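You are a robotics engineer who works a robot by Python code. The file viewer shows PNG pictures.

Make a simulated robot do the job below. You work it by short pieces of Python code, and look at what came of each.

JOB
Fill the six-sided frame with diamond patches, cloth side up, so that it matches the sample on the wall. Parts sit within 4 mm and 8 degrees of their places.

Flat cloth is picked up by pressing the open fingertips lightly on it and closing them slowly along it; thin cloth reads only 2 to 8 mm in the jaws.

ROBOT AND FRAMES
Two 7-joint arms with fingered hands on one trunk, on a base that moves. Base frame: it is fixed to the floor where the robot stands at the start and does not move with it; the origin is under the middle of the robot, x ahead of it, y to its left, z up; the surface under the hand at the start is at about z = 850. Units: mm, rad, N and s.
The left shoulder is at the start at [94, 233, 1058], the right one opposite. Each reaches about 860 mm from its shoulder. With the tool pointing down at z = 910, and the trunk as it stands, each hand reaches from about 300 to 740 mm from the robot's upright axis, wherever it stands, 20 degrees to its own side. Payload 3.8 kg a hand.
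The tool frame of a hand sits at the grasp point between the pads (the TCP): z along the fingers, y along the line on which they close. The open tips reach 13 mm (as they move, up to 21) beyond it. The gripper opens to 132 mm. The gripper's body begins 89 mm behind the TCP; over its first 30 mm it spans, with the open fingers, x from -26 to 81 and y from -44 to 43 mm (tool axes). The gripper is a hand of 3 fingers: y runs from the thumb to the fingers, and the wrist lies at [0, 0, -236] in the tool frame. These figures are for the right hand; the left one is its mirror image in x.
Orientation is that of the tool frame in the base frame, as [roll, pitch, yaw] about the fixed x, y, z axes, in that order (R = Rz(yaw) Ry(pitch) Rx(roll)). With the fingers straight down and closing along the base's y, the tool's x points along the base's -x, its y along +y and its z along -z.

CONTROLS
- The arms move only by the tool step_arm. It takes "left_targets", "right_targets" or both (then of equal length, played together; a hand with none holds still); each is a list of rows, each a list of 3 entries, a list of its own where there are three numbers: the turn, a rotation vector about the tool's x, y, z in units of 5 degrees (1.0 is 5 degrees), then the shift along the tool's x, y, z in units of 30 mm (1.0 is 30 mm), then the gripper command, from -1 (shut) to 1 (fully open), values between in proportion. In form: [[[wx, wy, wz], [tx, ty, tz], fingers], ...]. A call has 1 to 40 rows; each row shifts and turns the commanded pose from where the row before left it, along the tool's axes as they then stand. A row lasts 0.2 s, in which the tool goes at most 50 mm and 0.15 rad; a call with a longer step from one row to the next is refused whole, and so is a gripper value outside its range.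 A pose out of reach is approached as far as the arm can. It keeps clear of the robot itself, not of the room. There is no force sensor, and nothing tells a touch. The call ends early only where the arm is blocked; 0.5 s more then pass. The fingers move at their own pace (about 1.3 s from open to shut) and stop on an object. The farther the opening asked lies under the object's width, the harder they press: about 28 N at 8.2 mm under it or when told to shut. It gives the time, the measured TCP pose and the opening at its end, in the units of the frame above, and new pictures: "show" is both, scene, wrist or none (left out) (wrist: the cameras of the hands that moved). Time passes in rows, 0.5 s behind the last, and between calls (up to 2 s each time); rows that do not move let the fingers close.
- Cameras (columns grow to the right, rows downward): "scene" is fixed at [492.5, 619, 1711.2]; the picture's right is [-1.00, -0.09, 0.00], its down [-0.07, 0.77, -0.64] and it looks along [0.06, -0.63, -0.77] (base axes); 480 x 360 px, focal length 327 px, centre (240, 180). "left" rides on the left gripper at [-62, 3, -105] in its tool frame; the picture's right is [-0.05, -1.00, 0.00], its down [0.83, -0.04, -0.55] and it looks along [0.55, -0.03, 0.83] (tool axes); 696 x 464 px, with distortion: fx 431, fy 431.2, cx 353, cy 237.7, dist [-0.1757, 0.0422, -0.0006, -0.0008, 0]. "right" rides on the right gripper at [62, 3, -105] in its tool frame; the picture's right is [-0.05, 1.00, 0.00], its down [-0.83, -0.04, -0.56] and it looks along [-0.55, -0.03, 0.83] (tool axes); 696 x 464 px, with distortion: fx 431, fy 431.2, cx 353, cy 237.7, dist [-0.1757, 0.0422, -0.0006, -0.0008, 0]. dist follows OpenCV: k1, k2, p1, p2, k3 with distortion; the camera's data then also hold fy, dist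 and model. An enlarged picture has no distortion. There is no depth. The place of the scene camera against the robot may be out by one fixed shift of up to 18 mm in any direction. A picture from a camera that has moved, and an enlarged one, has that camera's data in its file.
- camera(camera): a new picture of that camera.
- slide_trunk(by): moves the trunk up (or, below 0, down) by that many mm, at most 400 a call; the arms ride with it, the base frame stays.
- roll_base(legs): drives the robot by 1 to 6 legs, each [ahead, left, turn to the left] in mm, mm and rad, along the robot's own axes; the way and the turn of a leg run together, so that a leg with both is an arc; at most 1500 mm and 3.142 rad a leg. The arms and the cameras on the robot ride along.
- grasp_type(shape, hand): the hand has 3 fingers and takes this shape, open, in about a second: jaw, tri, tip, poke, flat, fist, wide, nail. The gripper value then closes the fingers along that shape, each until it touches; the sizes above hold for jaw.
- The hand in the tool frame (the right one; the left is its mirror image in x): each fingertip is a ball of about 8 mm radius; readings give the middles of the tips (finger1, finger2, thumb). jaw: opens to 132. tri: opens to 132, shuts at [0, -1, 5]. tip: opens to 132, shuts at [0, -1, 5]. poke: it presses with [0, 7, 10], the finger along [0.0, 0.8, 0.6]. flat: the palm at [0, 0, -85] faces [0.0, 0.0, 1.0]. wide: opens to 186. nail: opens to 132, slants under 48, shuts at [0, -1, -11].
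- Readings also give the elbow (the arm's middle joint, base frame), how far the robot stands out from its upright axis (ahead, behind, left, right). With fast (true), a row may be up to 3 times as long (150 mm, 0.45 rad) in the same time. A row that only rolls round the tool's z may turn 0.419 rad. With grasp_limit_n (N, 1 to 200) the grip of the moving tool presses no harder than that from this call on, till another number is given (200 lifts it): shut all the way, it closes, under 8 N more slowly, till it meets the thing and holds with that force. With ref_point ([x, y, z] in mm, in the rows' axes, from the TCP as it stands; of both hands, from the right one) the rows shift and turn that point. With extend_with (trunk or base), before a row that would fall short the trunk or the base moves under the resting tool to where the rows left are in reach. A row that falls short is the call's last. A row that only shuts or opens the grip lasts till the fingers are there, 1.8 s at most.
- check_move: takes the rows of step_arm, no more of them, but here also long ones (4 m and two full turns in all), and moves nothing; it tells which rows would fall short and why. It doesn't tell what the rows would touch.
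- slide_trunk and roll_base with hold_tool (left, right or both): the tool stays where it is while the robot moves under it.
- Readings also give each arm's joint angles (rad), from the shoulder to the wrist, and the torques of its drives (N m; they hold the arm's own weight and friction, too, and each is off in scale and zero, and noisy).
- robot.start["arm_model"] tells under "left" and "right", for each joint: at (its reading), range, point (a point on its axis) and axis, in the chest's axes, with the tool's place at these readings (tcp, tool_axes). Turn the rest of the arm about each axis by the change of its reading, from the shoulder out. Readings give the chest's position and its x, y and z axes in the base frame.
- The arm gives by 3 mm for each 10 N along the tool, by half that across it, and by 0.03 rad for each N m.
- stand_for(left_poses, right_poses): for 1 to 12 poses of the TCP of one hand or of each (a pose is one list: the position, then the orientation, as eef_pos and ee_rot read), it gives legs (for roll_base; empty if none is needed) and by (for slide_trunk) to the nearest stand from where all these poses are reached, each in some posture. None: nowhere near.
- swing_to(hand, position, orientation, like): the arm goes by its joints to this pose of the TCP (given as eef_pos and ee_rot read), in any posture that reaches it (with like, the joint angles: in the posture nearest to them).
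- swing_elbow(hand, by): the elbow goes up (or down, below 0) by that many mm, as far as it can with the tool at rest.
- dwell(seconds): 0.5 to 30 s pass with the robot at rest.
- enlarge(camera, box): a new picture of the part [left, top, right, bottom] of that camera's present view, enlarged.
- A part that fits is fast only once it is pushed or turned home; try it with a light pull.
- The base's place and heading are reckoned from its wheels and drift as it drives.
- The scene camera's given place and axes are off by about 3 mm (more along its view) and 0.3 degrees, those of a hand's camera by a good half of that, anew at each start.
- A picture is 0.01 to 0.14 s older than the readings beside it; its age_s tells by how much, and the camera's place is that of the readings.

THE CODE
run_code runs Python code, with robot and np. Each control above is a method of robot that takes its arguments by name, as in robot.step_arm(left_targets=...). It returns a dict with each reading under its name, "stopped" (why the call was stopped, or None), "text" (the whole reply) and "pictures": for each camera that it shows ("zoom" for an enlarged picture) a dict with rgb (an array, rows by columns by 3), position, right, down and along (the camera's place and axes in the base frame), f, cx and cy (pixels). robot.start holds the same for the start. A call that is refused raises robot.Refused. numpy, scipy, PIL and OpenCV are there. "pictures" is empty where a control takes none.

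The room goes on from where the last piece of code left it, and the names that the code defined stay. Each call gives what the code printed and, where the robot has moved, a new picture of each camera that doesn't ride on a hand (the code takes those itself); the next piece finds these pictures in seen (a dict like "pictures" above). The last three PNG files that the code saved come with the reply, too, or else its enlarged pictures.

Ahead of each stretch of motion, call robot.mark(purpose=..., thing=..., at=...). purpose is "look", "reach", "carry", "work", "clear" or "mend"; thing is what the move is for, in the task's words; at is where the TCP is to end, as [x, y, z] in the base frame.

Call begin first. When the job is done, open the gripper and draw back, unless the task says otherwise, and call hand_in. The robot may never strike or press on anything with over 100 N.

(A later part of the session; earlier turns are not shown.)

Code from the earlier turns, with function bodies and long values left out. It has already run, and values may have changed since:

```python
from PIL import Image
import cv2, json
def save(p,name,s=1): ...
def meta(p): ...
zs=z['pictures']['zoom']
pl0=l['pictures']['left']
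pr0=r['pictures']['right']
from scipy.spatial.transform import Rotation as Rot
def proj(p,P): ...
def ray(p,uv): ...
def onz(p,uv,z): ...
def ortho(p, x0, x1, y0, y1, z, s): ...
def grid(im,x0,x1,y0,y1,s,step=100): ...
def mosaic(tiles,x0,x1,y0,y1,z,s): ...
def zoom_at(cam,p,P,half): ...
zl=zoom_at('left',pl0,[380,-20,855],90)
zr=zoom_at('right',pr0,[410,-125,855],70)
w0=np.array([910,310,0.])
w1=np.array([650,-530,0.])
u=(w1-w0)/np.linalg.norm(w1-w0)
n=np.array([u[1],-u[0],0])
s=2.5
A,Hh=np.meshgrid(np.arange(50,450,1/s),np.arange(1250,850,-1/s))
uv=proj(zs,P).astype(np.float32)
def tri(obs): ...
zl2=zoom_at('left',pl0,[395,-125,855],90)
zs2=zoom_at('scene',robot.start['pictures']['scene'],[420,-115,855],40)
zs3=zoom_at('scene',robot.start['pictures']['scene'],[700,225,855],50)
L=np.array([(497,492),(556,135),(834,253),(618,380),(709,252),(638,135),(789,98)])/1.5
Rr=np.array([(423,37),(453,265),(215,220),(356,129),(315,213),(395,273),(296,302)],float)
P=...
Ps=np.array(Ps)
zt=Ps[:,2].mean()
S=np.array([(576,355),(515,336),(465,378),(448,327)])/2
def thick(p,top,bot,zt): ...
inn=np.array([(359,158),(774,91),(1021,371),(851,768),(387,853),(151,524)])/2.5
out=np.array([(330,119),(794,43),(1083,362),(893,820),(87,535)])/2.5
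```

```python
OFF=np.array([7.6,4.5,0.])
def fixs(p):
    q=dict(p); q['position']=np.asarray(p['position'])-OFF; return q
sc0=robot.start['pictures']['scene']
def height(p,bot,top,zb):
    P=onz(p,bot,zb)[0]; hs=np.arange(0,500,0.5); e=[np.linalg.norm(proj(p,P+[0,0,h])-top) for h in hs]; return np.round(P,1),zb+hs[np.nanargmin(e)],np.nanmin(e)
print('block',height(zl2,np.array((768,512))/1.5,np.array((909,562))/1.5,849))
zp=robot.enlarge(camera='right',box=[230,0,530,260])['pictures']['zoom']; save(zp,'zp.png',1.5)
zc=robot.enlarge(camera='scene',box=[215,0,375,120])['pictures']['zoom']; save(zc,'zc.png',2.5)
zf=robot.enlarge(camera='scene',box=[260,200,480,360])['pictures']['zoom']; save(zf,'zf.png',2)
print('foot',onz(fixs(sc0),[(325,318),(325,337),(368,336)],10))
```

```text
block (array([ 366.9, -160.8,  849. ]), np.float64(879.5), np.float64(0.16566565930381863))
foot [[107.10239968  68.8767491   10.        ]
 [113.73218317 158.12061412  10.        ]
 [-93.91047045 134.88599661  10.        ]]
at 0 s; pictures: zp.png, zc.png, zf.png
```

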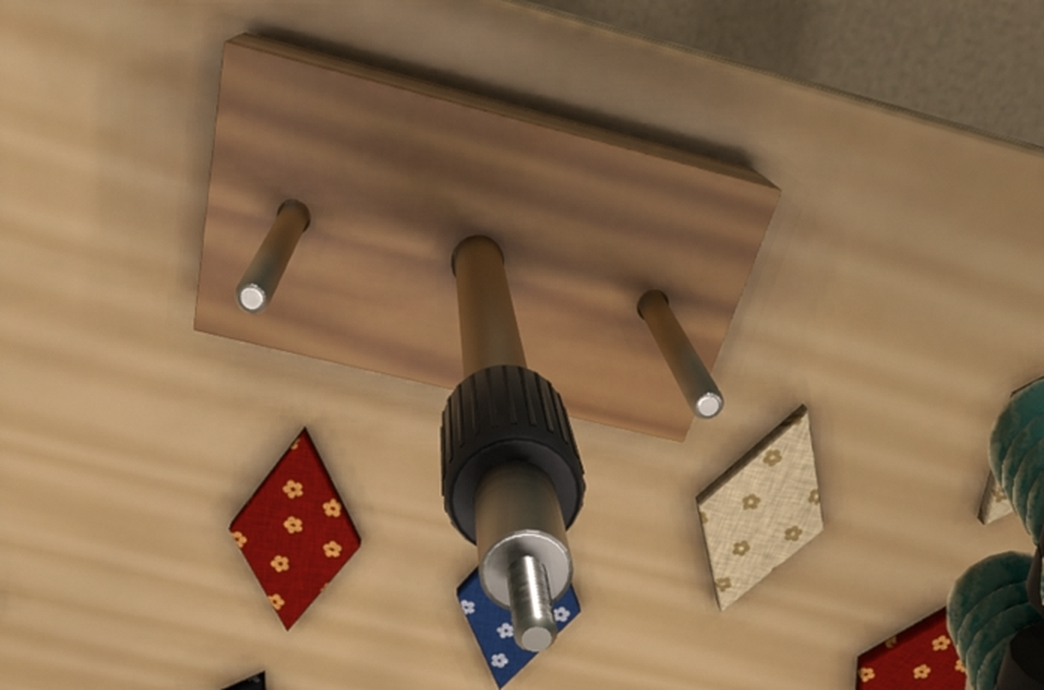

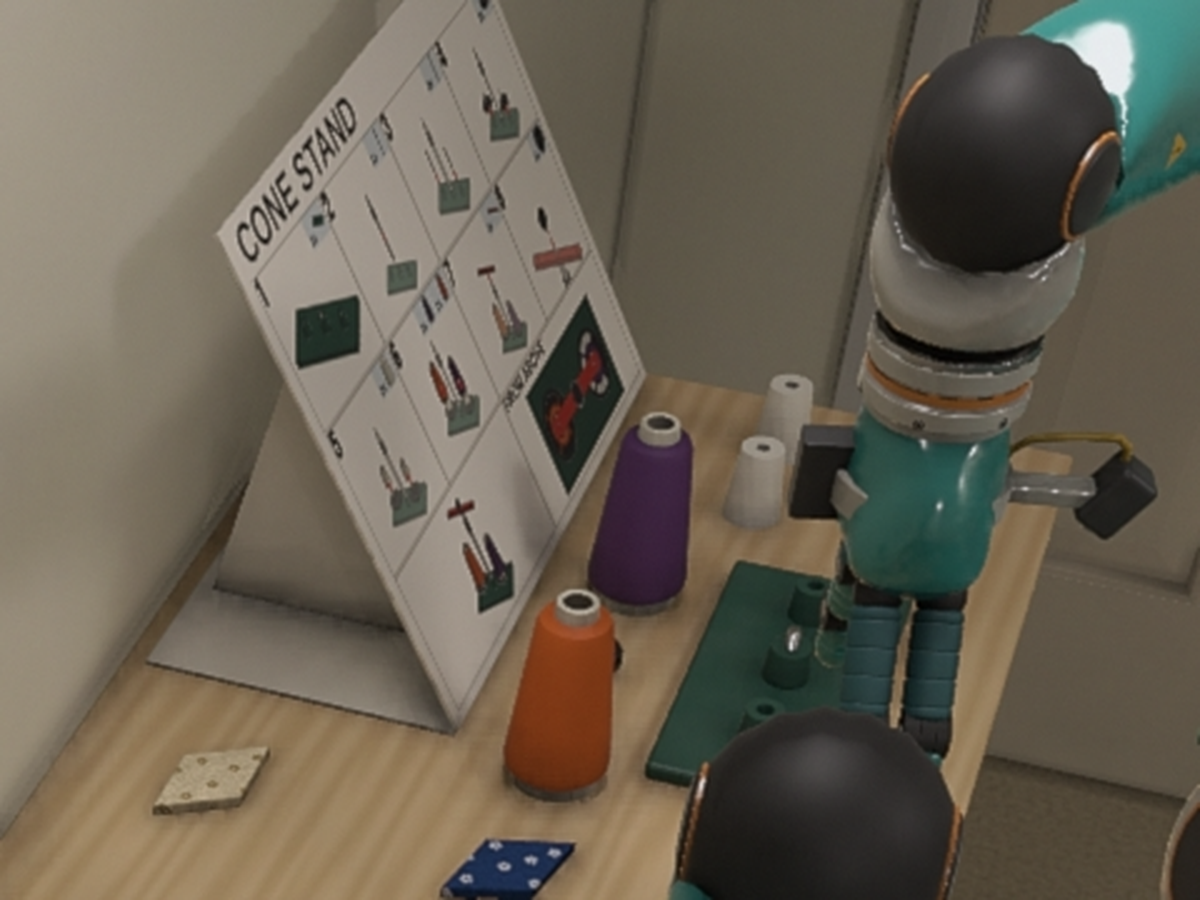

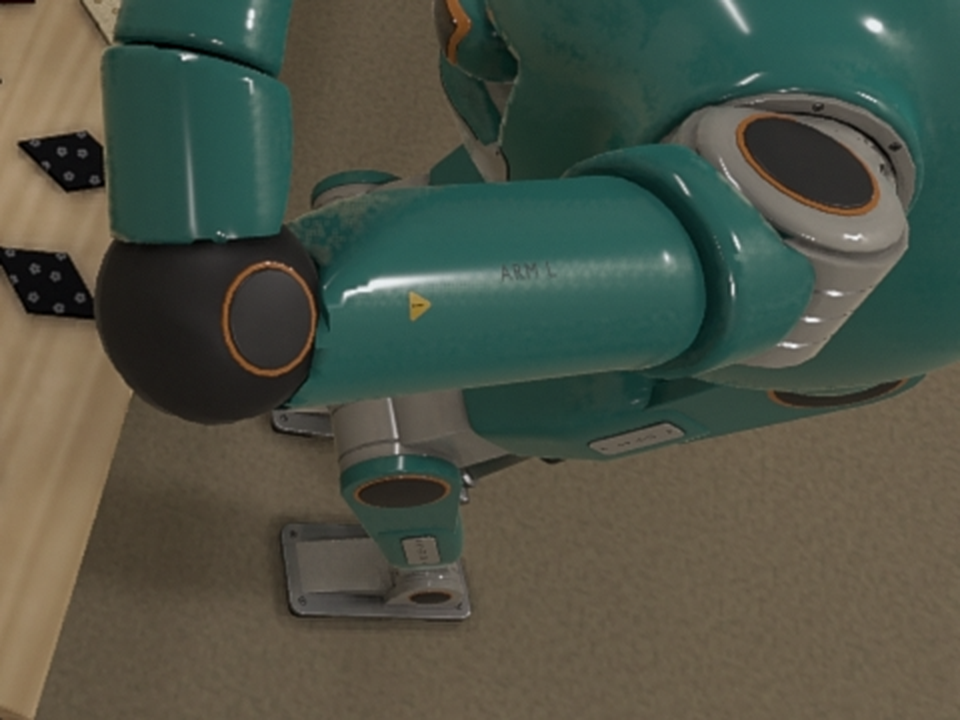

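```python
from scipy.optimize import least_squares
from scipy.ndimage import map_coordinates, gaussian_filter
print('post',height(zp,np.array((478,258))/1.5,np.array((537,640))/1.5,879.5))
print('pins',height(zp,np.array((293,215))/1.5,np.array((252,298))/1.5,879.5),height(zp,np.array((653,304))/1.5,np.array((709,404))/1.5,879.5))
print('block',np.round(onz(zp,np.array([(224,43),(780,190),(684,442),(194,329)])/1.5,879.5)))
zcf=fixs(zc)
b0,b1=onz(zcf,np.array([(455,732),(148,661)])/2.5,850); print('chart base',b0,b1)
nn=np.cross(b1-b0,[0,0,1]); d=ray(zcf,np.array((218,236))/2.5)[0]; t=(b0-zcf['position'])@nn/(d@nn); print('chart top',zcf['position']+t*d)
print('cone',height(zcf,np.array((557,765))/2.5,np.array((578,600))/2.5,850))
print('wall foot',onz(fixs(sc0),[(97,285),(225,102)],850),'edge',onz(fixs(sc0),[(268,359),(290,285)],850))
SIDE=48.5; TH=6.0; ZT=849.0
def dia(x,y,th,s=None):
    s=SIDE if s is None else s
    c,sn=np.cos(th),np.sin(th); L=s*np.sqrt(3)/2; W=s/2
    return np.array([[L,0],[0,W],[-L,0],[0,-W]])@np.array([[c,sn],[-sn,c]])+[x,y]
def edge_model(p,x,y,th,z,s,col,ts):
    V=dia(x,y,th,s); o=np.asarray(p['position']); Ps=[];Ns=[];ids=[]
    for i in range(4):
        a,b=V[i],V[(i+1)%4]; e=(b-a)/np.linalg.norm(b-a); n=np.array([e[1],-e[0]])
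        zz=z
        if col!='c' and (o[:2]-a)@n>0: zz=z-TH
        Ps.append(np.c_[a+ts[:,None]*(b-a),np.full(len(ts),zz)]); Ns.append(np.tile([*n,0],(len(ts),1))); ids+= [i]*len(ts)
    return np.vstack(Ps),np.vstack(Ns),np.array(ids)
def feat(p,col):
    im=p['rgb'].astype(float)+4
    if col=='c': f=np.log(0.5*im[...,1]+0.5*im[...,2])
    elif col=='r': f=-(im[...,1]/im.sum(-1))*5
    else: f=-np.log(im[...,0]*0.7+im[...,1]*0.3)
    return gaussian_filter(f,0.8)
def fit(pics,x,y,th,z,col,s=None,free='',rngs=(5,2.5,1.2,0.8),skip=(),verbose=False):
    if isinstance(pics,dict): pics=[pics]
    s=SIDE if s is None else s
    q=np.array([x,y,th,z,s],float); idx=[0,1,2]+([3] if 'z' in free else [])+([4] if 's' in free else [])
    F=[feat(p,col) for p in pics]; ts=np.linspace(0.08,0.92,30)
    for rng in rngs:
        obs=[]
        for p,f in zip(pics,F):
            P,N,ids=edge_model(p,*q,col,ts); ds=np.linspace(-rng,rng,41); h=0.25*max(1,np.linalg.norm(P[0]-p['position'])/p['f']*3)
            def smp(dd):
                uv=proj(p,P[:,None]+N[:,None]*dd[None,:,None])-0.5
                return map_coordinates(f,[uv[...,1],uv[...,0]],order=1,cval=np.nan)
            g=smp(ds-h)-smp(ds+h)
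            ok=~np.isnan(g).any(1)&~np.isin(ids,skip); g=np.nan_to_num(g)
            gs=np.vstack([gaussian_filter(g[ids==i],(1.5,0.5),mode='nearest') for i in range(4)])
            k=gs.argmax(1); w=gs.max(1); ok&=(k>0)&(k<40)&(w>0.02)
            obs.append((p,proj(p,P+N*ds[k][:,None]),ok))
        def res(v):
            qq=q.copy(); qq[idx]=v; out=[]
            for p,uv,ok in obs:
                P,N,ids=edge_model(p,*qq,col,ts); d=ray(p,uv); o=np.asarray(p['position'])
                Q=o+d*((P[:,2:3]-o[2])/d[:,2:3]); out.append((((Q-P)*N).sum(1))[ok])
            return np.concatenate(out)
        r=least_squares(res,q[idx],loss='cauchy',f_scale=max(0.15,rng/8),x_scale=np.array([1,1,.03,1,1])[idx]); q[idx]=r.x
    e=res(q[idx]); 
    return q,(round(float(np.median(np.abs(e))),2),int((np.abs(e)<0.4).sum()))
def overlay(p,qs,name=None,sc=1.5):
    im=cv2.resize(p['rgb'],None,fx=sc,fy=sc,interpolation=cv2.INTER_CUBIC)
    for q in qs:
        V=dia(q[0],q[1],q[2],q[4]); 
        for i in range(4):
            pts=np.c_[V[i]+np.linspace(0,1,13)[:,None]*(V[(i+1)%4]-V[i]),np.full(13,q[3])]
            for uv in proj(p,pts)*sc-0.5:
                if np.isfinite(uv).all() and np.abs(uv).max()<5000: cv2.circle(im,(int(uv[0]*16),int(uv[1]*16)),20,(0,255,255),-1,cv2.LINE_AA,4)
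    if name: Image.fromarray(im).save(name)
    return im
init=dict(C1=(486,325,-75),K1=(438,194,-35),K2=(420,102,-8),C2=(512,26,-28),R1=(631,44,-22),C3=(724,-15,-65),R2=(490,-50,-30),C4=(381,-19,-30),C5=(410,-125,-15),R3=(410,-295,-14),K3=(508,-341,-38),C6=(572,-503,46))
PT={}; ims=[]
for k,(x,y,t) in init.items():
    col={'C':'c','R':'r','K':'k'}[k[0]]
    if k=='C4': p=zl
    else: p=fixs(zoom_at('scene',fixs(sc0),[x,y,855],24))
    q,e=fit(p,x,y,np.radians(t),855,col,rngs=(7,4,2.5,1.5)); PT[k]=q; print(k,np.round(q[:2],1),round(np.degrees(q[2]),1),e)
    ims.append(cv2.resize(overlay(p,[q],sc=1),(400,300)))
Image.fromarray(np.vstack([np.hstack(ims[i:i+4]) for i in (0,4,8)])).save('fits.png')
```

```text
post (array([ 306.7, -227. ,  879.5]), np.float64(1081.5), np.float64(14.563467514711364))
pins (array([ 291.9, -280. ,  879.5]), np.float64(961.0), np.float64(2.237974480123167)) (array([ 323. , -174.5,  879.5]), np.float64(960.5), np.float64(0.3463323898380614))
block [[ 248. -293.  880.]
 [ 292. -140.  880.]
 [ 369. -162.  880.]
 [ 323. -315.  880.]]
chart base [ 436.928358   -566.90610997  850.        ] [ 619.71488644 -619.68139712  850.        ]
chart top [ 579.62218272 -608.10557712 1112.76902442]
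cone (array([ 378.7, -541.4,  850. ]), np.float64(957.0), np.float64(0.9455762967792015))
wall foot [[ 900.31578865  306.95364144  850.        ]
 [ 650.98315674 -516.76698655  850.        ]] edge [[434.15917681 444.08809421 850.        ]
 [381.32953681 260.16150749 850.        ]]
C1 [485.4 323.9] -75.3 (0.16, 71)
K1 [435.1 192.6] -30.8 (0.13, 113)
K2 [417.9 100. ] -14.8 (0.08, 93)
C2 [512.3  22.7] -21.9 (0.11, 102)
R1 [631.2  42.2] -20.0 (0.11, 117)
C3 [723.6 -16.8] -66.1 (0.1, 90)
R2 [490.  -52.4] -23.6 (0.05, 119)
C4 [380.8 -19.3] -30.7 (0.11, 98)
C5 [ 410.2 -124.1] -15.0 (0.1, 99)
R3 [ 410.4 -297.5] -11.6 (0.06, 119)
K3 [ 509.4 -344. ] -35.7 (0.1, 117)
C6 [ 572.  -507.5] 44.4 (0.14, 97)
at 0 s; pictures: fits.png
```

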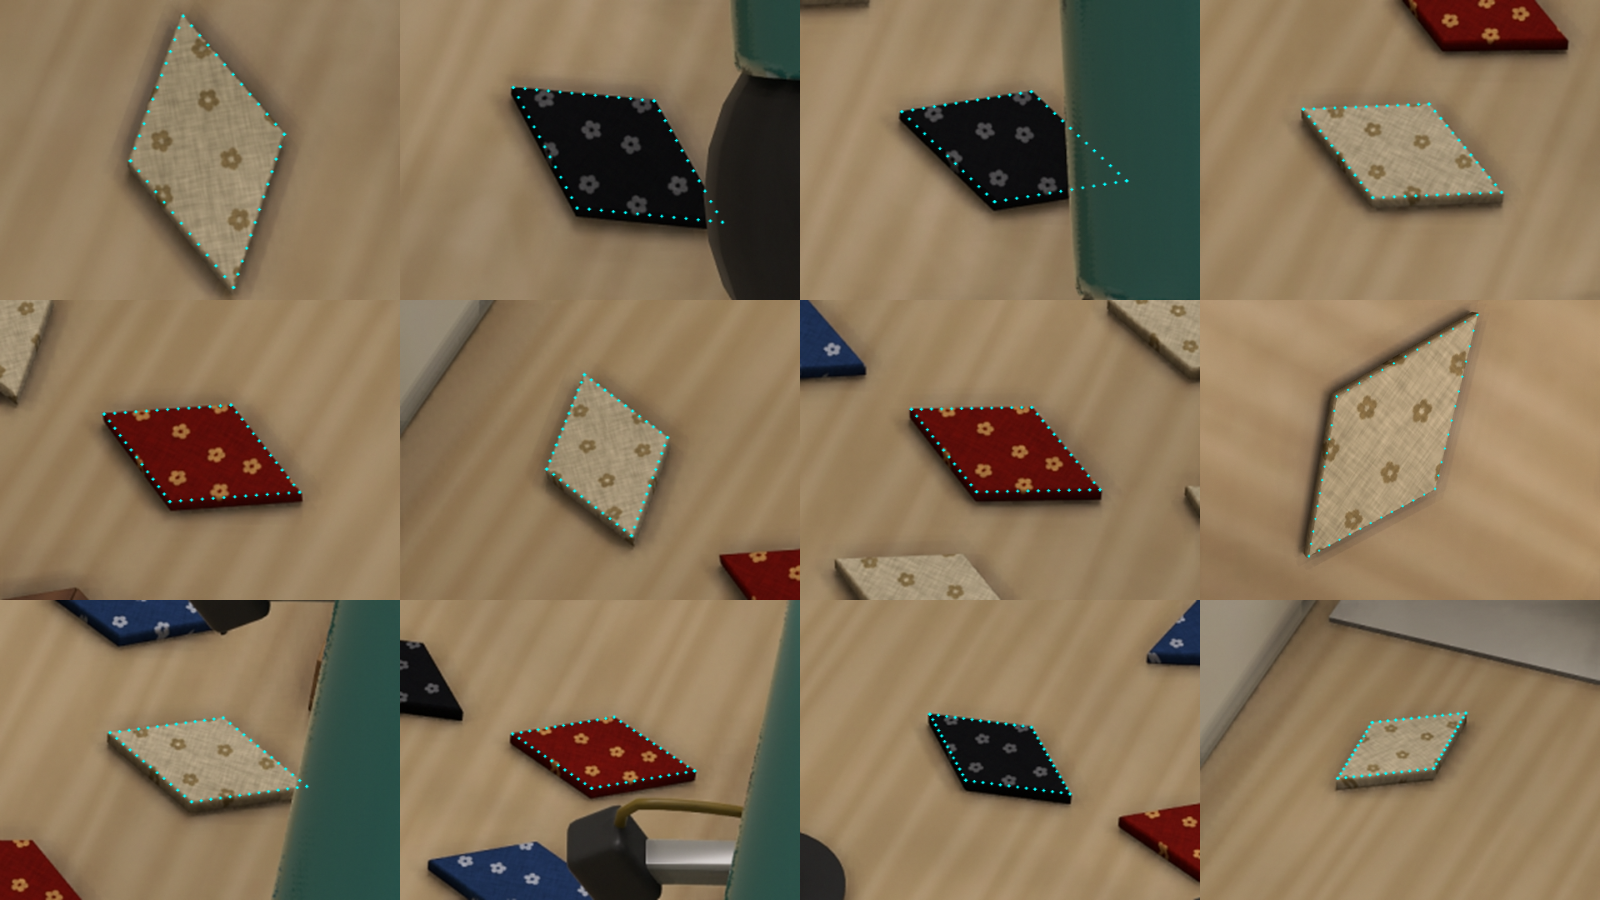

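```python
def Rdown(psi):
    # tool z down, tool y at azimuth psi (deg)
    a=np.radians(psi); y=np.array([np.cos(a),np.sin(a),0]); z=np.array([0,0,-1.]); return np.c_[np.cross(y,z),y,z]
def eul(R): return Rot.from_matrix(R).as_euler('xyz').tolist()
def pose(p,psi): return [float(v) for v in p]+eul(Rdown(psi))
FC=np.array([694.2,221.0]); FA=16.1
def slot(kind,k,FC=None,FA=None,cell=50.5):
    FC=globals()['FC'] if FC is None else FC; FA=globals()['FA'] if FA is None else FA
    if kind=='s': a=FA-30+60*k; r=cell*np.sqrt(3)/2; th=a
    else: a=FA+60*k; r=1.5*cell; th=a+90
    return np.array([FC[0]+r*np.cos(np.radians(a)),FC[1]+r*np.sin(np.radians(a)),th])
fr=[pose([*slot('c',k)[:2],900],106) for k in range(6)]
def P_(k,psi=106): return pose([*PT[k][:2],870],psi)
for name,kw in dict(frameR=dict(right_poses=fr),
                    frameR_K3=dict(right_poses=fr+[P_('K3',84),P_('R3',48),P_('C5',45)]),
                    frameR_all=dict(right_poses=fr+[P_('K3',84),P_('R3',48),P_('C6',104),P_('C1',45)]),
                    both=dict(right_poses=fr+[P_('K3',84),P_('R3',48),P_('C6',104)],left_poses=fr+[P_('C1',105),P_('K2',105)]),
                    frameL=dict(left_poses=fr), C6=dict(right_poses=[P_('C6',104)])).items():
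    try:
        r=robot.stand_for(**kw); print(name,r['text'])
    except Exception as e: print(name,'ERR',e)
```

```text
frameR legs: [[150.0, 150.0, 0.0], [0.0, 0.0, 0.524]]
by: 0.0
frameR_K3 legs: [[150.0, 300.0, 0.0], [0.0, 0.0, 0.262]]
by: 0.0
frameR_all legs: [[225.0, 150.0, 0.0], [0.0, 0.0, 0.524]]
by: 100.0
both legs: [[225.0, 150.0, 0.0], [0.0, 0.0, 0.262]]
by: 100.0
frameL legs: [[150.0, 0.0, 0.0], [0.0, 0.0, -0.262]]
by: 0.0
C6 legs: [[75.0, 0.0, 0.0]]
by: 0.0
at 0 s; pictures: scene
```

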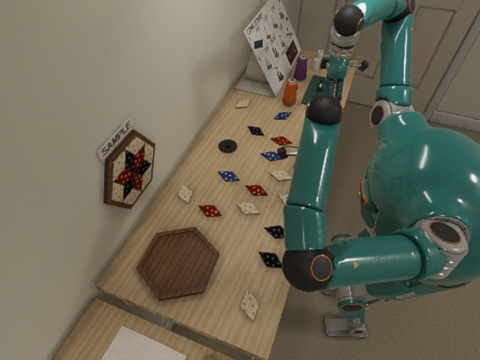

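```python
AM=robot.start['arm_model']
def rotm(a,t):
    a=a/np.linalg.norm(a); K=np.array([[0,-a[2],a[1]],[a[2],0,-a[0]],[-a[1],a[0],0]]); return np.eye(3)+np.sin(t)*K+(1-np.cos(t))*K@K
ARM={h:dict(at=np.array(AM[h]['at']),rng=np.array(AM[h]['range']),pt=np.array(AM[h]['point']),ax=np.array(AM[h]['axis']),tcp=np.array(AM[h]['tcp']),R=np.array(AM[h]['tool_axes']).T) for h in AM}
def fk(h,q,ch):
    A=ARM[h]; R=ch[1].copy(); t=ch[0].copy(); pts=[];axs=[]
    for i in range(7):
        p=R@A['pt'][i]+t; a=R@A['ax'][i]; pts.append(p); axs.append(a)
        M=rotm(a,q[i]-A['at'][i]); R=M@R; t=M@(t-p)+p
    return R@A['tcp']+t,R@A['R'],np.array(pts),np.array(axs)
def chest_of(r): return (np.array(r['chest position']),np.array(r['chest axes']).T)
ch0=chest_of(robot.start)
for h in ('left','right'):
    p,R,pts,_=fk(h,np.array(robot.start[h+'_joint angles']),ch0); print(h,p.round(),R.round(2).tolist(),pts.round().tolist())
def chest_at(x,y,hd,dz=0):
    Rz=rotm(np.array([0,0,1.]),hd); return (Rz@np.array([47.6,0,1048.8+dz])+[x,y,0],Rz@ch0[1])
def ik(h,p,R,ch,q0,it=80):
    A=ARM[h]; q=np.array(q0,float); lo,hi=A['rng'][:,0]+.01,A['rng'][:,1]-.01
    for _ in range(it):
        pp,RR,pts,axs=fk(h,q,ch); e=np.r_[(p-pp)/300,Rot.from_matrix(R@RR.T).as_rotvec()]
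        if np.linalg.norm(e)<1e-3: return q,pts
        J=np.vstack([np.cross(axs,pp-pts).T/300,axs.T])
        dq=J.T@np.linalg.solve(J@J.T+1e-3*np.eye(6),e)
        lock=((q<=lo)&(dq<0))|((q>=hi)&(dq>0))
        if lock.any():
            J[:,lock]=0; dq=J.T@np.linalg.solve(J@J.T+1e-3*np.eye(6),e)
        q=np.clip(q+dq*min(1,0.4/np.abs(dq).max()),lo,hi)
    return None,None
def family(h,p,R,ch,n=14,seed=0):
    rs=np.random.RandomState(seed); A=ARM[h]; out=[]
    for i in range(n):
        q0=A['at']+rs.randn(7)*np.array([.7,.5,.7,.4,.7,.3,2])
        q,pts=ik(h,np.array(p,float),R,ch,np.clip(q0,A['rng'][:,0],A['rng'][:,1]))
        if q is not None: out.append((q,pts))
    return out
import time
t0=time.time()
ch=chest_at(200,200,-0.0)
for nm,p,psis in [('frame',[*FC,862],(-14,46,106,166,226,286)),('R3',[410,-297,860],(48,108,-12)),('C1',[485,324,860],(45,-15,165))]:
    for psi in psis:
        f=family('right',p,Rdown(psi),ch); print(nm,psi,len(f))
        for q,pts in sorted(f,key=lambda a:a[1][3][2])[::max(1,len(f)-1)]: print('    ',q.round(2),pts[3].round())
print(time.time()-t0)
```

```text
left [ 365.   78. 1052.] [[-1.0, -0.0, -0.0], [-0.0, 1.0, 0.0], [0.0, 0.0, -1.0]] [[65.0, 174.0, 1039.0], [95.0, 233.0, 1058.0], [180.0, 272.0, 1080.0], [386.0, 341.0, 1148.0], [397.0, 258.0, 1202.0], [365.0, 77.0, 1288.0], [365.0, 77.0, 1233.0]]
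right [ 289. -236. 1095.] [[-1.0, 0.0, 0.0], [0.0, 1.0, 0.0], [-0.0, 0.0, -1.0]] [[65.0, -174.0, 1039.0], [80.0, -242.0, 1037.0], [80.0, -312.0, 1103.0], [101.0, -461.0, 1274.0], [168.0, -397.0, 1309.0], [289.0, -236.0, 1332.0], [289.0, -236.0, 1277.0]]
frame -14 1
     [ 2.07  0.65 -1.25  1.59 -1.5   1.63 -1.49] [ 616.  -67. 1078.]
frame 46 0
frame 106 0
frame 166 0
frame 226 0
frame 286 0
R3 48 3
     [-0.46  1.09  1.27  2.33 -1.5   1.92  2.55] [ 132. -336.  993.]
     [-0.6   1.12  1.3   2.32 -1.48  1.81  2.54] [ 122. -336. 1024.]
R3 108 7
     [-0.39  1.07  1.25  2.33 -1.52  1.98  1.5 ] [ 139. -335.  976.]
     [-0.68  1.14  1.33  2.32 -1.46  1.74  1.48] [ 118. -334. 1043.]
R3 -12 4
     [1.77 0.49 1.57 2.37 1.53 1.99 0.89] [ 602. -102.  975.]
     [-0.95  1.17  1.42  2.32 -1.41  1.54 -2.73] [ 113. -327. 1102.]
C1 45 0
C1 -15 0
C1 165 0
7.857506275177002
at 0 s; pictures: none, as the robot has not moved
```

```python
from scipy.spatial import cKDTree
def rotv(a,t,v):
    return v*np.cos(t)[:,None]+np.cross(a,v)*np.sin(t)[:,None]+a*(v@a)[:,None]*(1-np.cos(t))[:,None]
def fkv(h,Q,v,n,point=True):
    A=ARM[h]; v=np.tile(v,(len(Q),1)).astype(float)
    for i in range(n-1,-1,-1):
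        a=A['ax'][i]/np.linalg.norm(A['ax'][i]); o=A['pt'][i] if point else 0
        v=rotv(a,Q[:,i]-A['at'][i],v-o)+o
    return v
TAB={}
for h in ARM:
    A=ARM[h]; rs=np.random.RandomState(1); Q=A['rng'][:,0]+rs.rand(1500000,7)*(A['rng'][:,1]-A['rng'][:,0])
    W=fkv(h,Q,A['pt'][5],4); TAB[h]=(Q,cKDTree(W),fkv(h,Q,A['pt'][3],3),fkv(h,Q,A['ax'][4],4,False))
def postures(h,p,ch,rad=14):
    Q,T,E,F=TAB[h]; w=ch[1].T@(np.array(p,float)+[0,0,236]-ch[0]); i=np.array(T.query_ball_point(w,rad),int)
    if len(i)==0: return None
    e=E[i]@ch[1].T+ch[0]; f=-F[i]@ch[1].T; j6=np.arccos(-f[:,2]); ok=j6<2.0
    return Q[i][ok],e[ok],j6[ok]
for dz in (0,100):
  for st in [(225,150,0.26),(200,200,0),(180,250,-0.1),(150,300,-0.28)]:
    ch=chest_at(*st,dz); print('stand',st,dz)
    for h,nm,p in [('right','fr_far',[760,260,862]),('right','fr_left',[715,295,862]),('right','fr_near',[621,200,862]),('right','C6',[572,-507,858]),('right','K3',[509,-344,858]),('right','R3',[410,-297,858]),('right','C5',[410,-124,858]),('right','C4',[381,-19,858]),('right','K1',[435,193,858]),('right','C1',[485,324,858]),('left','C1',[485,324,858]),('left','K2',[418,100,858]),('left','fr_far',[750,170,862])]:
        r=postures(h,p,ch)
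        if r is None or len(r[0])==0: print('   ',h,nm,'none'); continue
        Q,e,j6=r; o=np.argsort(e[:,2]); print('   ',h,nm,len(Q),'lo',e[o[0]].round(),'hi',e[o[-1]].round(),'q4',Q[o[-1],3].round(2),'j6',j6.min().round(2))
```

```text
stand (225, 150, 0.26) 0
    right fr_far 2 lo [652.  56. 921.] hi [ 664.    8. 1196.] q4 1.46 j6 0.85
    right fr_left 3 lo [520. 187. 888.] hi [ 698.   -9. 1063.] q4 1.57 j6 0.7
    right fr_near 8 lo [599.  57. 840.] hi [ 667.  -71. 1200.] q4 2.1 j6 0.42
    right C6 17 lo [ 494. -306.  868.] hi [ 585. -230. 1188.] q4 1.48 j6 0.67
    right K3 12 lo [ 491. -250.  805.] hi [ 667. -109. 1190.] q4 2.24 j6 0.25
    right R3 12 lo [ 377. -276.  791.] hi [ 654. -147. 1196.] q4 2.48 j6 0.08
    right C5 none
    right C4 none
    right K1 7 lo [528. 116. 817.] hi [ 677.   31. 1147.] q4 2.46 j6 0.36
    right C1 8 lo [473. 168. 832.] hi [ 640.   87. 1189.] q4 1.95 j6 0.44
    left C1 none
    left K2 4 lo [ 576.  356. 1033.] hi [ 558.  350. 1168.] q4 2.17 j6 1.3
    left fr_far 5 lo [ 579.  415. 1039.] hi [ 526.  321. 1225.] q4 1.14 j6 1.06
stand (200, 200, 0) 0
    right fr_far 7 lo [594.  48. 963.] hi [ 596.   24. 1164.] q4 1.14 j6 1.05
    right fr_left 7 lo [548. 117. 920.] hi [ 605.   13. 1137.] q4 1.28 j6 0.84
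    right fr_near 12 lo [471. 133. 836.] hi [ 581.  -74. 1204.] q4 1.89 j6 0.45
    right C6 43 lo [ 507. -252.  933.] hi [ 377. -299. 1202.] q4 1.12 j6 0.96
    right K3 16 lo [ 457. -206.  821.] hi [ 226. -318. 1193.] q4 2.04 j6 0.33
    right R3 17 lo [ 420. -212.  799.] hi [ 608.  -65. 1133.] q4 2.36 j6 0.15
    right C5 none
    right C4 none
    right K1 14 lo [451. 116. 808.] hi [ 607.  -49. 1142.] q4 2.48 j6 0.23
    right C1 1 lo [ 598.   43. 1143.] hi [ 598.   43. 1143.] q4 1.94 j6 1.77
    left C1 none
    left K2 3 lo [ 602.  331. 1063.] hi [ 529.  327. 1260.] q4 2.11 j6 0.98
    left fr_far 8 lo [ 617.  439. 1030.] hi [ 546.  345. 1246.] q4 1.33 j6 0.99
stand (180, 250, -0.1) 0
    right fr_far 7 lo [542. 111. 957.] hi [ 534.  100. 1189.] q4 0.93 j6 0.96
    right fr_left 8 lo [501. 177. 938.] hi [ 570.   34. 1104.] q4 1.2 j6 0.91
    right fr_near 5 lo [463. 144. 848.] hi [ 554.  -93. 1108.] q4 1.82 j6 0.52
    right C6 66 lo [ 446. -244.  984.] hi [ 452. -228. 1151.] q4 0.74 j6 1.1
    right K3 28 lo [ 388. -215.  851.] hi [ 243. -274. 1206.] q4 1.76 j6 0.51
    right R3 20 lo [ 309. -223.  816.] hi [ 530.  -50. 1214.] q4 2.12 j6 0.3
    right C5 1 lo [ 194. -318. 1084.] hi [ 194. -318. 1084.] q4 2.51 j6 1.54
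    right C4 none
    right K1 16 lo [413. 135. 798.] hi [ 526.  -81. 1205.] q4 2.5 j6 0.15
    right C1 8 lo [418. 179. 832.] hi [ 546.   45. 1189.] q4 1.95 j6 0.44
    left C1 none
    left K2 3 lo [ 595.  346. 1043.] hi [ 518.  340. 1261.] q4 2.02 j6 0.92
    left fr_far 7 lo [ 616.  424. 1024.] hi [ 591.  412. 1183.] q4 1.17 j6 1.24
stand (150, 300, -0.28) 0
    right fr_far 58 lo [ 492.  117. 1036.] hi [ 478.  135. 1142.] q4 0.59 j6 1.28
    right fr_left 10 lo [476. 144. 978.] hi [ 483.  110. 1144.] q4 0.85 j6 1.05
    right fr_near 4 lo [430. 144. 874.] hi [ 471.  -65. 1125.] q4 1.64 j6 0.64
    right C6 none
    right K3 27 lo [ 396. -136.  898.] hi [ 253. -216. 1189.] q4 1.24 j6 0.76
    right R3 35 lo [434. -78. 901.] hi [ 457.  -22. 1206.] q4 1.85 j6 0.82
    right C5 62 lo [376. -29. 804.] hi [ 150. -236. 1195.] q4 2.29 j6 0.14
    right C4 6 lo [ 185. -253. 1144.] hi [ 205. -221. 1207.] q4 2.47 j6 1.76
    right K1 9 lo [345. 183. 807.] hi [ 462. -103. 1064.] q4 2.3 j6 0.17
    right C1 5 lo [391. 182. 848.] hi [ 496.   32. 1106.] q4 1.87 j6 0.52
    left C1 9 lo [ 614.  591. 1009.] hi [ 544.  556. 1273.] q4 2.46 j6 0.91
    left K2 2 lo [ 585.  343. 1106.] hi [ 551.  346. 1207.] q4 1.89 j6 1.12
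    left fr_far 8 lo [474. 228. 999.] hi [ 565.  382. 1216.] q4 1.14 j6 1.11
stand (225, 150, 0.26) 100
    right fr_far 10 lo [567.  96. 933.] hi [ 692.  -16. 1220.] q4 1.51 j6 0.92
    right fr_left 4 lo [514. 142. 930.] hi [ 679.   -2. 1048.] q4 1.54 j6 0.87
    right fr_near 4 lo [481.  82. 870.] hi [ 699.  -84. 1136.] q4 2.12 j6 0.58
    right C6 16 lo [ 459. -285.  921.] hi [ 614. -231. 1209.] q4 1.47 j6 0.82
    right K3 16 lo [ 434. -177.  842.] hi [ 688. -136. 1182.] q4 2.23 j6 0.52
    right R3 11 lo [ 605. -141.  932.] hi [ 659. -199. 1212.] q4 2.49 j6 0.94
    right C5 none
    right C4 none
    right K1 12 lo [432.  33. 835.] hi [ 674.   70. 1199.] q4 2.47 j6 0.44
    right C1 15 lo [430. 121. 878.] hi [ 655.  101. 1220.] q4 1.96 j6 0.69
    left C1 14 lo [455. 609. 998.] hi [ 496.  425. 1380.] q4 2.5 j6 0.32
    left K2 5 lo [ 554.  365. 1031.] hi [ 470.  249. 1357.] q4 2.16 j6 0.5
    left fr_far 9 lo [ 538.  350. 1002.] hi [ 550.  320. 1273.] q4 1.22 j6 0.86
stand (200, 200, 0) 100
    right fr_far 5 lo [530. 108. 982.] hi [ 602.   10. 1063.] q4 1.13 j6 1.08
    right fr_left 6 lo [510. 122. 967.] hi [ 615.   12. 1177.] q4 1.32 j6 1.0
    right fr_near 10 lo [453.  86. 892.] hi [ 613.  -68. 1208.] q4 1.87 j6 0.66
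    right C6 23 lo [ 409. -288.  972.] hi [ 551. -223. 1214.] q4 1.19 j6 1.06
    right K3 12 lo [ 416. -157.  867.] hi [ 239. -348. 1210.] q4 2.04 j6 0.64
    right R3 28 lo [ 304. -168.  839.] hi [ 133. -333. 1220.] q4 2.32 j6 0.42
    right C5 none
    right C4 none
    right K1 8 lo [399.  39. 846.] hi [ 614.  -29. 1208.] q4 2.45 j6 0.45
    right C1 4 lo [456.  92. 897.] hi [563.  55. 994.] q4 1.89 j6 0.74
    left C1 none
    left K2 4 lo [ 569.  341. 1006.] hi [ 528.  271. 1318.] q4 2.11 j6 0.69
    left fr_far 10 lo [ 595.  415. 1034.] hi [ 609.  405. 1232.] q4 1.3 j6 1.01
stand (180, 250, -0.1) 100
    right fr_far 3 lo [486. 165. 995.] hi [ 568.   36. 1093.] q4 0.95 j6 1.11
    right fr_left 8 lo [464. 171. 971.] hi [ 569.   55. 1192.] q4 1.13 j6 1.06
    right fr_near 8 lo [414. 108. 886.] hi [ 559.  -80. 1204.] q4 1.87 j6 0.7
    right C6 45 lo [ 415. -249. 1032.] hi [ 375. -289. 1192.] q4 0.76 j6 1.27
    right K3 16 lo [503. -69. 961.] hi [ 226. -309. 1219.] q4 1.77 j6 1.04
    right R3 25 lo [ 310. -131.  851.] hi [ 137. -303. 1220.] q4 2.1 j6 0.57
    right C5 none
    right C4 none
    right K1 14 lo [299. 110. 838.] hi [ 565.  -53. 1205.] q4 2.49 j6 0.43
    right C1 14 lo [392. 143. 889.] hi [ 565.   53. 1220.] q4 1.96 j6 0.7
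    left C1 14 lo [557. 598. 998.] hi [ 530.  412. 1380.] q4 2.5 j6 0.32
    left K2 6 lo [ 560.  343. 1015.] hi [ 490.  277. 1336.] q4 1.98 j6 0.59
    left fr_far 6 lo [ 589.  405. 1028.] hi [ 572.  345. 1275.] q4 1.2 j6 0.86
stand (150, 300, -0.28) 100
    right fr_far 39 lo [ 469.  152. 1064.] hi [ 488.  135. 1150.] q4 0.39 j6 1.37
    right fr_left 12 lo [ 449.  164. 1023.] hi [ 486.  137. 1191.] q4 0.69 j6 1.23
    right fr_near 3 lo [431.  36. 951.] hi [ 461.  -34. 1021.] q4 1.59 j6 0.96
    right C6 none
    right K3 11 lo [ 232. -245. 1014.] hi [ 248. -264. 1199.] q4 1.32 j6 1.25
    right R3 15 lo [ 236. -163.  901.] hi [ 140. -267. 1216.] q4 1.78 j6 0.74
    right C5 21 lo [299.  -1. 848.] hi [ 163. -271. 1207.] q4 2.34 j6 0.48
    right C4 1 lo [ 227. -249. 1221.] hi [ 227. -249. 1221.] q4 2.49 j6 1.98
    right K1 11 lo [321.  71. 856.] hi [ 464.  -98. 1183.] q4 2.36 j6 0.5
    right C1 4 lo [340. 157. 889.] hi [461.  45. 998.] q4 1.82 j6 0.69
    left C1 8 lo [569. 604. 988.] hi [ 572.  449. 1338.] q4 2.44 j6 0.56
    left K2 3 lo [549. 351. 998.] hi [ 533.  299. 1278.] q4 1.85 j6 0.89
    left fr_far 8 lo [ 613.  424. 1084.] hi [ 594.  378. 1244.] q4 1.16 j6 0.95
at 0 s; pictures: none, as the robot has not moved
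```

```python
POST=np.array([307,-223.])
def postures(h,p,ch,rad=16):
    Q,T,E,F=TAB[h]; W=np.array(p,float)+[0,0,236]; w=ch[1].T@(W-ch[0]); i=np.array(T.query_ball_point(w,rad),int)
    if len(i)==0: return None
    e=E[i]@ch[1].T+ch[0]; f=(F[i] if h=='right' else -F[i])@ch[1].T; j6=np.arccos(-f[:,2]); ok=j6<1.97
    if not ok.any(): return None
    return Q[i][ok],e[ok],j6[ok],W
def postclear(a,b):
    t=np.linspace(0,1,25)[:,None]; P=a+t*(b-a); dz=np.maximum(P[:,2]-1081,0); return np.min(np.hypot(np.linalg.norm(P[:,:2]-POST,axis=1),dz))
for dz in (0,100):
  for st in [(200,200,0),(180,250,-0.1),(160,250,-0.2),(150,300,-0.28),(170,330,-0.28)]:
    ch=chest_at(*st,dz); print('stand',st,dz)
    for h,nm,p in [('right','fr_far',[760,260,862]),('right','fr_left',[715,295,862]),('right','fr_near',[621,200,862]),('right','C6',[572,-507,858]),('right','K3',[509,-344,858]),('right','R3',[410,-297,858]),('right','C5',[410,-124,858]),('right','C4',[381,-19,858]),('right','K2',[418,100,858]),('right','K1',[435,193,858]),('right','C1',[485,324,858]),('left','C4',[381,-19,858]),('left','K1',[435,193,858])]:
        r=postures(h,p,ch)
        if r is None: print('   ',h,nm,'none'); continue
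        Q,e,j6,W=r; o=np.argsort(e[:,2]); print('   ',h,nm,len(Q),'hi',e[o[-1]].round(),Q[o[-1],:4].round(2),'j6',j6[o[-1]].round(2),'clear',round(postclear(e[o[-1]],W)))
```

```text
, -0.2) 0
    right fr_far 68 hi [ 497.  108. 1156.] [ 2.56  0.08 -2.41  0.69] j6 1.29 clear 389
    right fr_left 16 hi [ 468.  145. 1190.] [ 2.73 -0.01 -2.52  0.85] j6 1.2 clear 416
    right fr_near 7 hi [ 451.   18. 1274.] [ 2.84  0.46 -2.24  1.66] j6 0.91 clear 341
    right C6 62 hi [ 419. -235. 1113.] [2.18 1.05 2.51 0.53] j6 1.42 clear 117
    right K3 42 hi [ 402. -138. 1278.] [2.87 0.85 2.55 1.62] j6 0.81 clear 183
    right R3 22 hi [ 409.  -73. 1305.] [2.94 0.63 2.3  2.11] j6 0.71 clear 119
    right C5 51 hi [ 191. -200. 1293.] [ 0.6   2.55 -0.27  2.47] j6 0.82 clear 112
    right C4 none
    right K2 none
    right K1 5 hi [ 504.  -99. 1133.] [ 2.24  0.71 -1.33  2.33] j6 1.45 clear 239
    right C1 1 hi [ 529.   28. 1041.] [ 2.05  0.24 -1.19  1.82] j6 1.7 clear 335
    left C4 6 hi [ 435.  228. 1247.] [ 2.91  0.02 -1.8   1.52] j6 0.99 clear 217
    left K1 6 hi [ 547.  395. 1260.] [ 2.73  0.62 -1.84  2.31] j6 0.91 clear 435
stand (150, 300, -0.28) 0
    right fr_far 76 hi [ 478.  135. 1142.] [ 2.52  0.06 -2.36  0.59] j6 1.36 clear 401
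    right fr_left 15 hi [ 456.  170. 1173.] [ 2.67 -0.03 -2.56  0.73] j6 1.27 clear 431
    right fr_near 4 hi [ 453.   -3. 1222.] [ 2.61  0.56 -2.    1.6 ] j6 1.07 clear 299
    right C6 none
    right K3 32 hi [ 274. -192. 1211.] [-0.32  2.5   0.08  1.2 ] j6 1.11 clear 103
    right R3 49 hi [ 216. -166. 1271.] [ 0.16  2.56 -0.42  1.73] j6 0.87 clear 87
    right C5 73 hi [ 171. -165. 1281.] [ 0.44  2.5  -0.17  2.27] j6 0.87 clear 115
    right C4 10 hi [ 205. -221. 1207.] [-0.1   2.23  0.73  2.47] j6 1.15 clear 120
    right K2 12 hi [ 335. -123. 1286.] [ 2.91  1.05 -2.28  2.49] j6 0.83 clear 224
    right K1 10 hi [ 392.  -19. 1295.] [ 2.88  0.69 -2.1   2.32] j6 0.75 clear 308
    right C1 2 hi [ 465.   48. 1207.] [ 2.58  0.4  -1.68  1.89] j6 1.12 clear 338
    left C4 5 hi [ 419.  245. 1232.] [ 2.89 -0.03 -1.93  1.31] j6 1.03 clear 217
    left K1 6 hi [ 516.  389. 1284.] [ 2.85  0.53 -1.98  2.16] j6 0.79 clear 435
stand (170, 330, -0.28) 0
    right fr_far 8 hi [ 452.  268. 1126.] [ 2.65 -0.4   2.54  0.9 ] j6 1.41 clear 514
    right fr_left 7 hi [ 471.  148. 1221.] [ 2.74  0.18 -2.41  1.13] j6 1.07 clear 429
    right fr_near 3 hi [ 423.   79. 1295.] [ 2.94  0.46 -2.47  1.73] j6 0.79 clear 388
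    right C6 none
    right K3 37 hi [ 304. -158. 1209.] [-0.36  2.54 -0.05  1.15] j6 1.09 clear 111
    right R3 32 hi [ 358.  -79. 1295.] [2.95 0.88 2.41 1.76] j6 0.75 clear 111
    right C5 49 hi [ 190. -128. 1287.] [ 0.45  2.54 -0.27  2.26] j6 0.82 clear 125
    right C4 7 hi [ 188. -218. 1168.] [-0.12  2.04  0.77  2.49] j6 1.31 clear 110
    right K2 9 hi [ 301. -131. 1244.] [-0.25  2.54  1.02  2.45] j6 1.04 clear 186
    right K1 16 hi [ 388.  -30. 1301.] [ 2.91  0.84 -2.12  2.47] j6 0.77 clear 303
    right C1 7 hi [ 416.  114. 1301.] [ 2.96  0.39 -2.01  2.04] j6 0.75 clear 417
    left C4 12 hi [ 412.  258. 1223.] [ 2.93 -0.13 -1.99  1.19] j6 1.05 clear 217
    left K1 7 hi [ 500.  388. 1299.] [ 2.94  0.41 -2.03  2.08] j6 0.72 clear 435
stand (200, 200, 0) 100
    right fr_far 5 hi [ 576.   84. 1270.] [ 2.55  0.22 -2.46  1.17] j6 0.89 clear 450
    right fr_left 10 hi [ 545.  126. 1291.] [ 2.67  0.1  -2.49  1.32] j6 0.77 clear 472
    right fr_near 10 hi [ 550.   63. 1337.] [ 2.75  0.33 -2.46  1.86] j6 0.48 clear 454
    right C6 95 hi [ 399. -309. 1264.] [-0.38  2.23 -0.32  1.19] j6 0.88 clear 222
    right K3 36 hi [ 380. -258. 1352.] [ 0.17  2.47 -0.75  2.03] j6 0.43 clear 209
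    right R3 41 hi [ 321. -248. 1382.] [ 0.5   2.56 -1.21  2.36] j6 0.26 clear 124
    right C5 none
    right C4 none
    right K2 none
    right K1 14 hi [ 532.   73. 1356.] [ 2.81  0.33 -2.17  2.43] j6 0.49 clear 421
    right C1 7 hi [ 477.  163. 1348.] [ 2.93  0.02 -2.12  1.93] j6 0.48 clear 499
    left C4 5 hi [ 492.  202. 1275.] [ 2.7  -0.14 -1.78  1.68] j6 0.85 clear 217
    left K1 13 hi [ 525.  297. 1346.] [ 2.8   0.23 -2.11  2.33] j6 0.5 clear 435
stand (180, 250, -0.1) 100
    right fr_far 4 hi [ 555.  100. 1224.] [ 2.41  0.19 -2.36  0.94] j6 1.01 clear 431
    right fr_left 11 hi [ 565.   64. 1213.] [ 2.31  0.31 -1.86  1.14] j6 1.18 clear 408
    right fr_near 12 hi [ 516.   61. 1341.] [ 2.75  0.39 -2.45  1.87] j6 0.51 clear 438
    right C6 82 hi [ 387. -282. 1203.] [ 2.05  1.53 -2.55  0.79] j6 1.1 clear 158
    right K3 43 hi [ 453. -165. 1346.] [2.76 1.02 2.53 1.77] j6 0.56 clear 216
    right R3 38 hi [ 290. -217. 1367.] [ 0.32  2.5  -0.91  2.18] j6 0.37 clear 118
    right C5 2 hi [ 224. -308. 1232.] [-1.14  1.78  1.24  2.49] j6 1.11 clear 78
    right C4 none
    right K2 none
    right K1 15 hi [ 532.    3. 1322.] [ 2.61  0.57 -2.06  2.44] j6 0.76 clear 384
    right C1 13 hi [ 462.  165. 1354.] [ 2.91  0.09 -2.19  1.93] j6 0.48 clear 499
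    left C4 7 hi [ 428.  202. 1287.] [ 2.85 -0.24 -1.92  1.42] j6 0.81 clear 217
    left K1 11 hi [ 464.  279. 1364.] [ 2.96  0.09 -2.23  2.24] j6 0.27 clear 435
stand (160, 250, -0.2) 100
    right fr_far 59 hi [ 519.   85. 1178.] [ 2.27  0.1  -1.98  0.66] j6 1.27 clear 386
    right fr_left 16 hi [ 494.  137. 1222.] [ 2.5  -0.05 -2.5   0.83] j6 1.04 clear 430
    right fr_near 9 hi [ 472.   71. 1334.] [ 2.77  0.25 -2.48  1.64] j6 0.62 clear 422
    right C6 54 hi [ 373. -276. 1168.] [ 1.91  1.32 -2.31  0.5 ] j6 1.27 clear 121
    right K3 33 hi [ 324. -226. 1316.] [-0.31  2.54 -0.14  1.58] j6 0.7 clear 177
    right R3 47 hi [ 277. -218. 1356.] [ 0.04  2.54 -0.51  2.03] j6 0.45 clear 116
    right C5 66 hi [ 281. -217. 1356.] [ 0.04  2.52 -0.12  2.45] j6 0.49 clear 129
    right C4 none
    right K2 3 hi [ 466.  -24. 1354.] [ 2.75  0.56 -2.38  2.48] j6 0.49 clear 325
    right K1 11 hi [ 427.   92. 1385.] [ 2.96  0.25 -2.3   2.32] j6 0.29 clear 416
    right C1 11 hi [ 414.  181. 1340.] [ 2.96 -0.06 -2.2   1.79] j6 0.48 clear 491
    left C4 11 hi [ 423.  195. 1305.] [ 2.86 -0.14 -2.05  1.53] j6 0.71 clear 217
    left K1 11 hi [ 472.  297. 1385.] [ 2.95  0.27 -2.26  2.29] j6 0.34 clear 435
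stand (150, 300, -0.28) 100
    right fr_far 57 hi [ 462.  201. 1156.] [ 2.34 -0.36  2.42  0.55] j6 1.34 clear 458
    right fr_left 22 hi [ 474.  161. 1222.] [ 2.5  -0.05 -2.5   0.83] j6 1.04 clear 442
    right fr_near 5 hi [ 465.   60. 1308.] [ 2.64  0.34 -2.37  1.6 ] j6 0.68 clear 396
    right C6 none
    right K3 24 hi [ 447.  -91. 1268.] [2.44 0.66 2.54 1.41] j6 0.92 clear 196
    right R3 65 hi [ 411.  -99. 1326.] [2.63 0.75 2.54 1.88] j6 0.62 clear 122
    right C5 44 hi [ 261. -168. 1350.] [-0.09  2.56  0.04  2.27] j6 0.52 clear 133
    right C4 16 hi [ 274. -173. 1336.] [-0.21  2.53  0.4   2.5 ] j6 0.68 clear 183
    right K2 12 hi [ 415.   19. 1380.] [ 2.86  0.53 -2.55  2.5 ] j6 0.32 clear 333
    right K1 17 hi [ 415.   86. 1381.] [ 2.91  0.35 -2.32  2.29] j6 0.36 clear 412
    right C1 6 hi [ 475.   97. 1278.] [ 2.55  0.23 -1.88  1.85] j6 0.89 clear 411
    left C4 9 hi [ 364.  206. 1294.] [ 2.95 -0.29 -2.26  1.3 ] j6 0.76 clear 217
    left K1 7 hi [ 579.  385. 1290.] [ 2.51  0.52 -1.96  2.18] j6 0.86 clear 435
stand (170, 330, -0.28) 100
    right fr_far 26 hi [ 508.  147. 1217.] [ 2.43  0.08 -2.49  0.79] j6 1.07 clear 443
    right fr_left 9 hi [ 505.  149. 1231.] [ 2.47  0.1  -2.33  0.96] j6 1.0 clear 447
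    right fr_near 8 hi [ 471.   72. 1333.] [ 2.71  0.41 -2.46  1.77] j6 0.58 clear 421
    right C6 none
    right K3 29 hi [ 324. -173. 1258.] [-0.67  2.53  0.14  1.14] j6 0.9 clear 145
    right R3 44 hi [ 404. -106. 1325.] [2.64 0.9  2.56 1.75] j6 0.62 clear 121
    right C5 69 hi [ 490.   63. 1295.] [2.59 0.29 2.52 2.31] j6 0.79 clear 143
    right C4 12 hi [ 270. -148. 1345.] [-0.08  2.5   0.15  2.5 ] j6 0.6 clear 191
    right K2 none
    right K1 17 hi [ 433.  106. 1383.] [ 2.91  0.37 -2.39  2.42] j6 0.3 clear 422
    right C1 7 hi [ 446.  172. 1348.] [ 2.85  0.15 -2.2   2.03] j6 0.45 clear 497
    left C4 10 hi [ 400.  229. 1264.] [ 2.82 -0.31 -2.11  1.14] j6 0.89 clear 217
    left K1 6 hi [ 498.  332. 1355.] [ 2.85  0.22 -2.12  2.1 ] j6 0.52 clear 435
at 0 s; pictures: none, as the robot has not moved
```

```python
robot.mark(purpose='reach',thing='diamond patches',at=[289,-236,1195])
r=robot.slide_trunk(by=100); print(r['text']); ST=r
```

```text
time_s: 1.8
left_eef_pos: [364.3, 78.9, 1151.0]
left_ee_rot: [3.14, -0.006, -3.138]
left_grip_width: 131.8
left_shape: jaw
left_fingertips: [[-11.7, 73.6, 5.5], [11.5, 74.1, 5.2], [-0.1, -75.0, 3.9]]
left_joint angles: [1.915, 0.845, -0.801, 1.89, -1.162, 2.009, 0.042]
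left_joint torques: [13.88, 5.23, 5.71, -1.05, 0.18, 0.04, 0.03]
left_elbow: [347.0, 342.8, 1252.6]
right_eef_pos: [290.0, -235.9, 1193.9]
right_ee_rot: [-3.14, -0.006, 3.141]
right_grip_width: 132.0
right_shape: jaw
right_fingertips: [[12.2, 74.0, 5.1], [-11.8, 73.5, 5.3], [-0.5, -75.7, 3.4]]
right_joint angles: [0.414, 2.562, 0.386, 2.026, -0.476, 1.506, 2.244]
right_joint torques: [4.65, 4.65, 3.15, -4.53, 0.1, 0.06, -0.04]
right_elbow: [47.6, -410.4, 1429.1]
trunk travel left (down, up): [-450.0, 32.0]
robot x, y, heading: [0.2, -3.2, -0.004]
stands out: [453.0, 280.0, 412.0, 488.0]
chest position: [10.0, -0.5, 1154.9]
chest axes: [[0.965, 0.0, -0.2623], [0.0, 1.0, 0.0], [0.2623, 0.0, 0.965]]
at 2 s; pictures: scene
```

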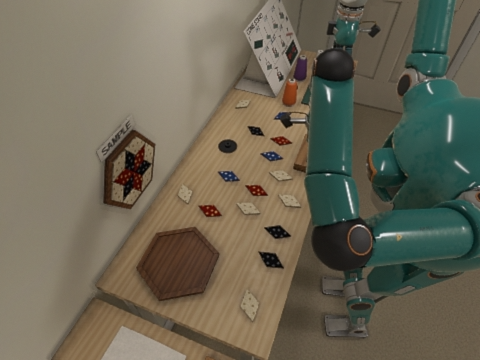

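```python
ch1=chest_of(ST)
pl1=robot.camera(camera='left')['pictures']['left']; save(pl1,'l.png',1.4)
pr1=robot.camera(camera='right')['pictures']['right']; save(pr1,'r.png',1.4)
zf=robot.enlarge(camera='scene',box=[260,130,480,350])['pictures']['zoom']; save(zf,'zf.png',2.4)
def chest_at(x,y,hd,dz=0):
    Rz=rotm(np.array([0,0,1.]),hd); return (Rz@np.array([10,0,1155+dz])+[x,y,0],Rz@ch1[1])
for st in [(225,150,0.0),(220,200,-0.1),(210,230,-0.2),(200,200,-0.28),(200,260,-0.28),(170,100,-0.28)]:
    ch=chest_at(*st); print('stand',st,'a',round(st[0]*.9608-st[1]*.2773))
    s=''
    for h,nm,p in [('right','fr_far',[760,260,862]),('right','fr_left',[715,295,862]),('right','C6',[572,-507,858]),('right','K3',[509,-344,858]),('right','R3',[410,-297,858]),('right','C5',[410,-124,858]),('right','R2',[490,-52,858]),('right','C4',[381,-19,858]),('right','K2',[418,100,858]),('right','K1',[435,193,858]),('right','C1',[485,324,858]),('left','C4',[381,-19,858]),('left','C5',[410,-124,858]),('left','K2',[418,100,858]),('left','K1',[435,193,858]),('left','C1',[485,324,858]),('left','C3',[724,-17,858]),('left','fr',[750,170,862])]:
        r=postures(h,p,ch)
        s+=f" {h[0]}:{nm}="+('--' if r is None else f"{np.median(r[0][:,3]):.2f}")
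    print(s)
```

```text
stand (225, 150, 0.0) a 175
 r:fr_far=0.79 r:fr_left=0.93 r:C6=1.32 r:K3=2.11 r:R3=2.45 r:C5=-- r:R2=-- r:C4=-- r:K2=2.50 r:K1=2.22 r:C1=1.63 l:C4=1.83 l:C5=1.30 l:K2=2.22 l:K1=2.46 l:C1=-- l:C3=0.65 l:fr=1.34
stand (220, 200, -0.1) a 156
 r:fr_far=0.78 r:fr_left=0.96 r:C6=0.95 r:K3=1.88 r:R3=2.28 r:C5=-- r:R2=2.49 r:C4=-- r:K2=-- r:K1=2.30 r:C1=1.77 l:C4=1.68 l:C5=1.00 l:K2=2.09 l:K1=2.39 l:C1=-- l:C3=0.25 l:fr=1.33
stand (210, 230, -0.2) a 138
 r:fr_far=0.41 r:fr_left=0.86 r:C6=0.37 r:K3=1.70 r:R3=2.10 r:C5=2.46 r:R2=2.38 r:C4=-- r:K2=2.49 r:K1=2.29 r:C1=1.78 l:C4=1.59 l:C5=0.90 l:K2=2.03 l:K1=2.34 l:C1=-- l:C3=0.26 l:fr=1.32
stand (200, 200, -0.28) a 137
 r:fr_far=-- r:fr_left=0.28 r:C6=0.61 r:K3=1.71 r:R3=2.11 r:C5=2.47 r:R2=2.29 r:C4=-- r:K2=2.40 r:K1=2.12 r:C1=1.60 l:C4=1.76 l:C5=1.20 l:K2=2.19 l:K1=2.46 l:C1=2.51 l:C3=0.76 l:fr=1.46
stand (200, 260, -0.28) a 120
 r:fr_far=0.22 r:fr_left=0.67 r:C6=-- r:K3=1.51 r:R3=1.92 r:C5=2.41 r:R2=2.26 r:C4=2.49 r:K2=2.47 r:K1=2.28 r:C1=1.77 l:C4=1.49 l:C5=0.78 l:K2=1.98 l:K1=2.28 l:C1=2.51 l:C3=-- l:fr=1.24
stand (170, 100, -0.28) a 136
 r:fr_far=-- r:fr_left=-- r:C6=1.06 r:K3=1.86 r:R3=2.30 r:C5=2.45 r:R2=2.14 r:C4=2.43 r:K2=2.07 r:K1=1.76 r:C1=1.00 l:C4=2.12 l:C5=1.66 l:K2=2.47 l:K1=-- l:C1=-- l:C3=1.16 l:fr=1.53
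at 2 s; pictures: l.png, r.png, zf.png
```

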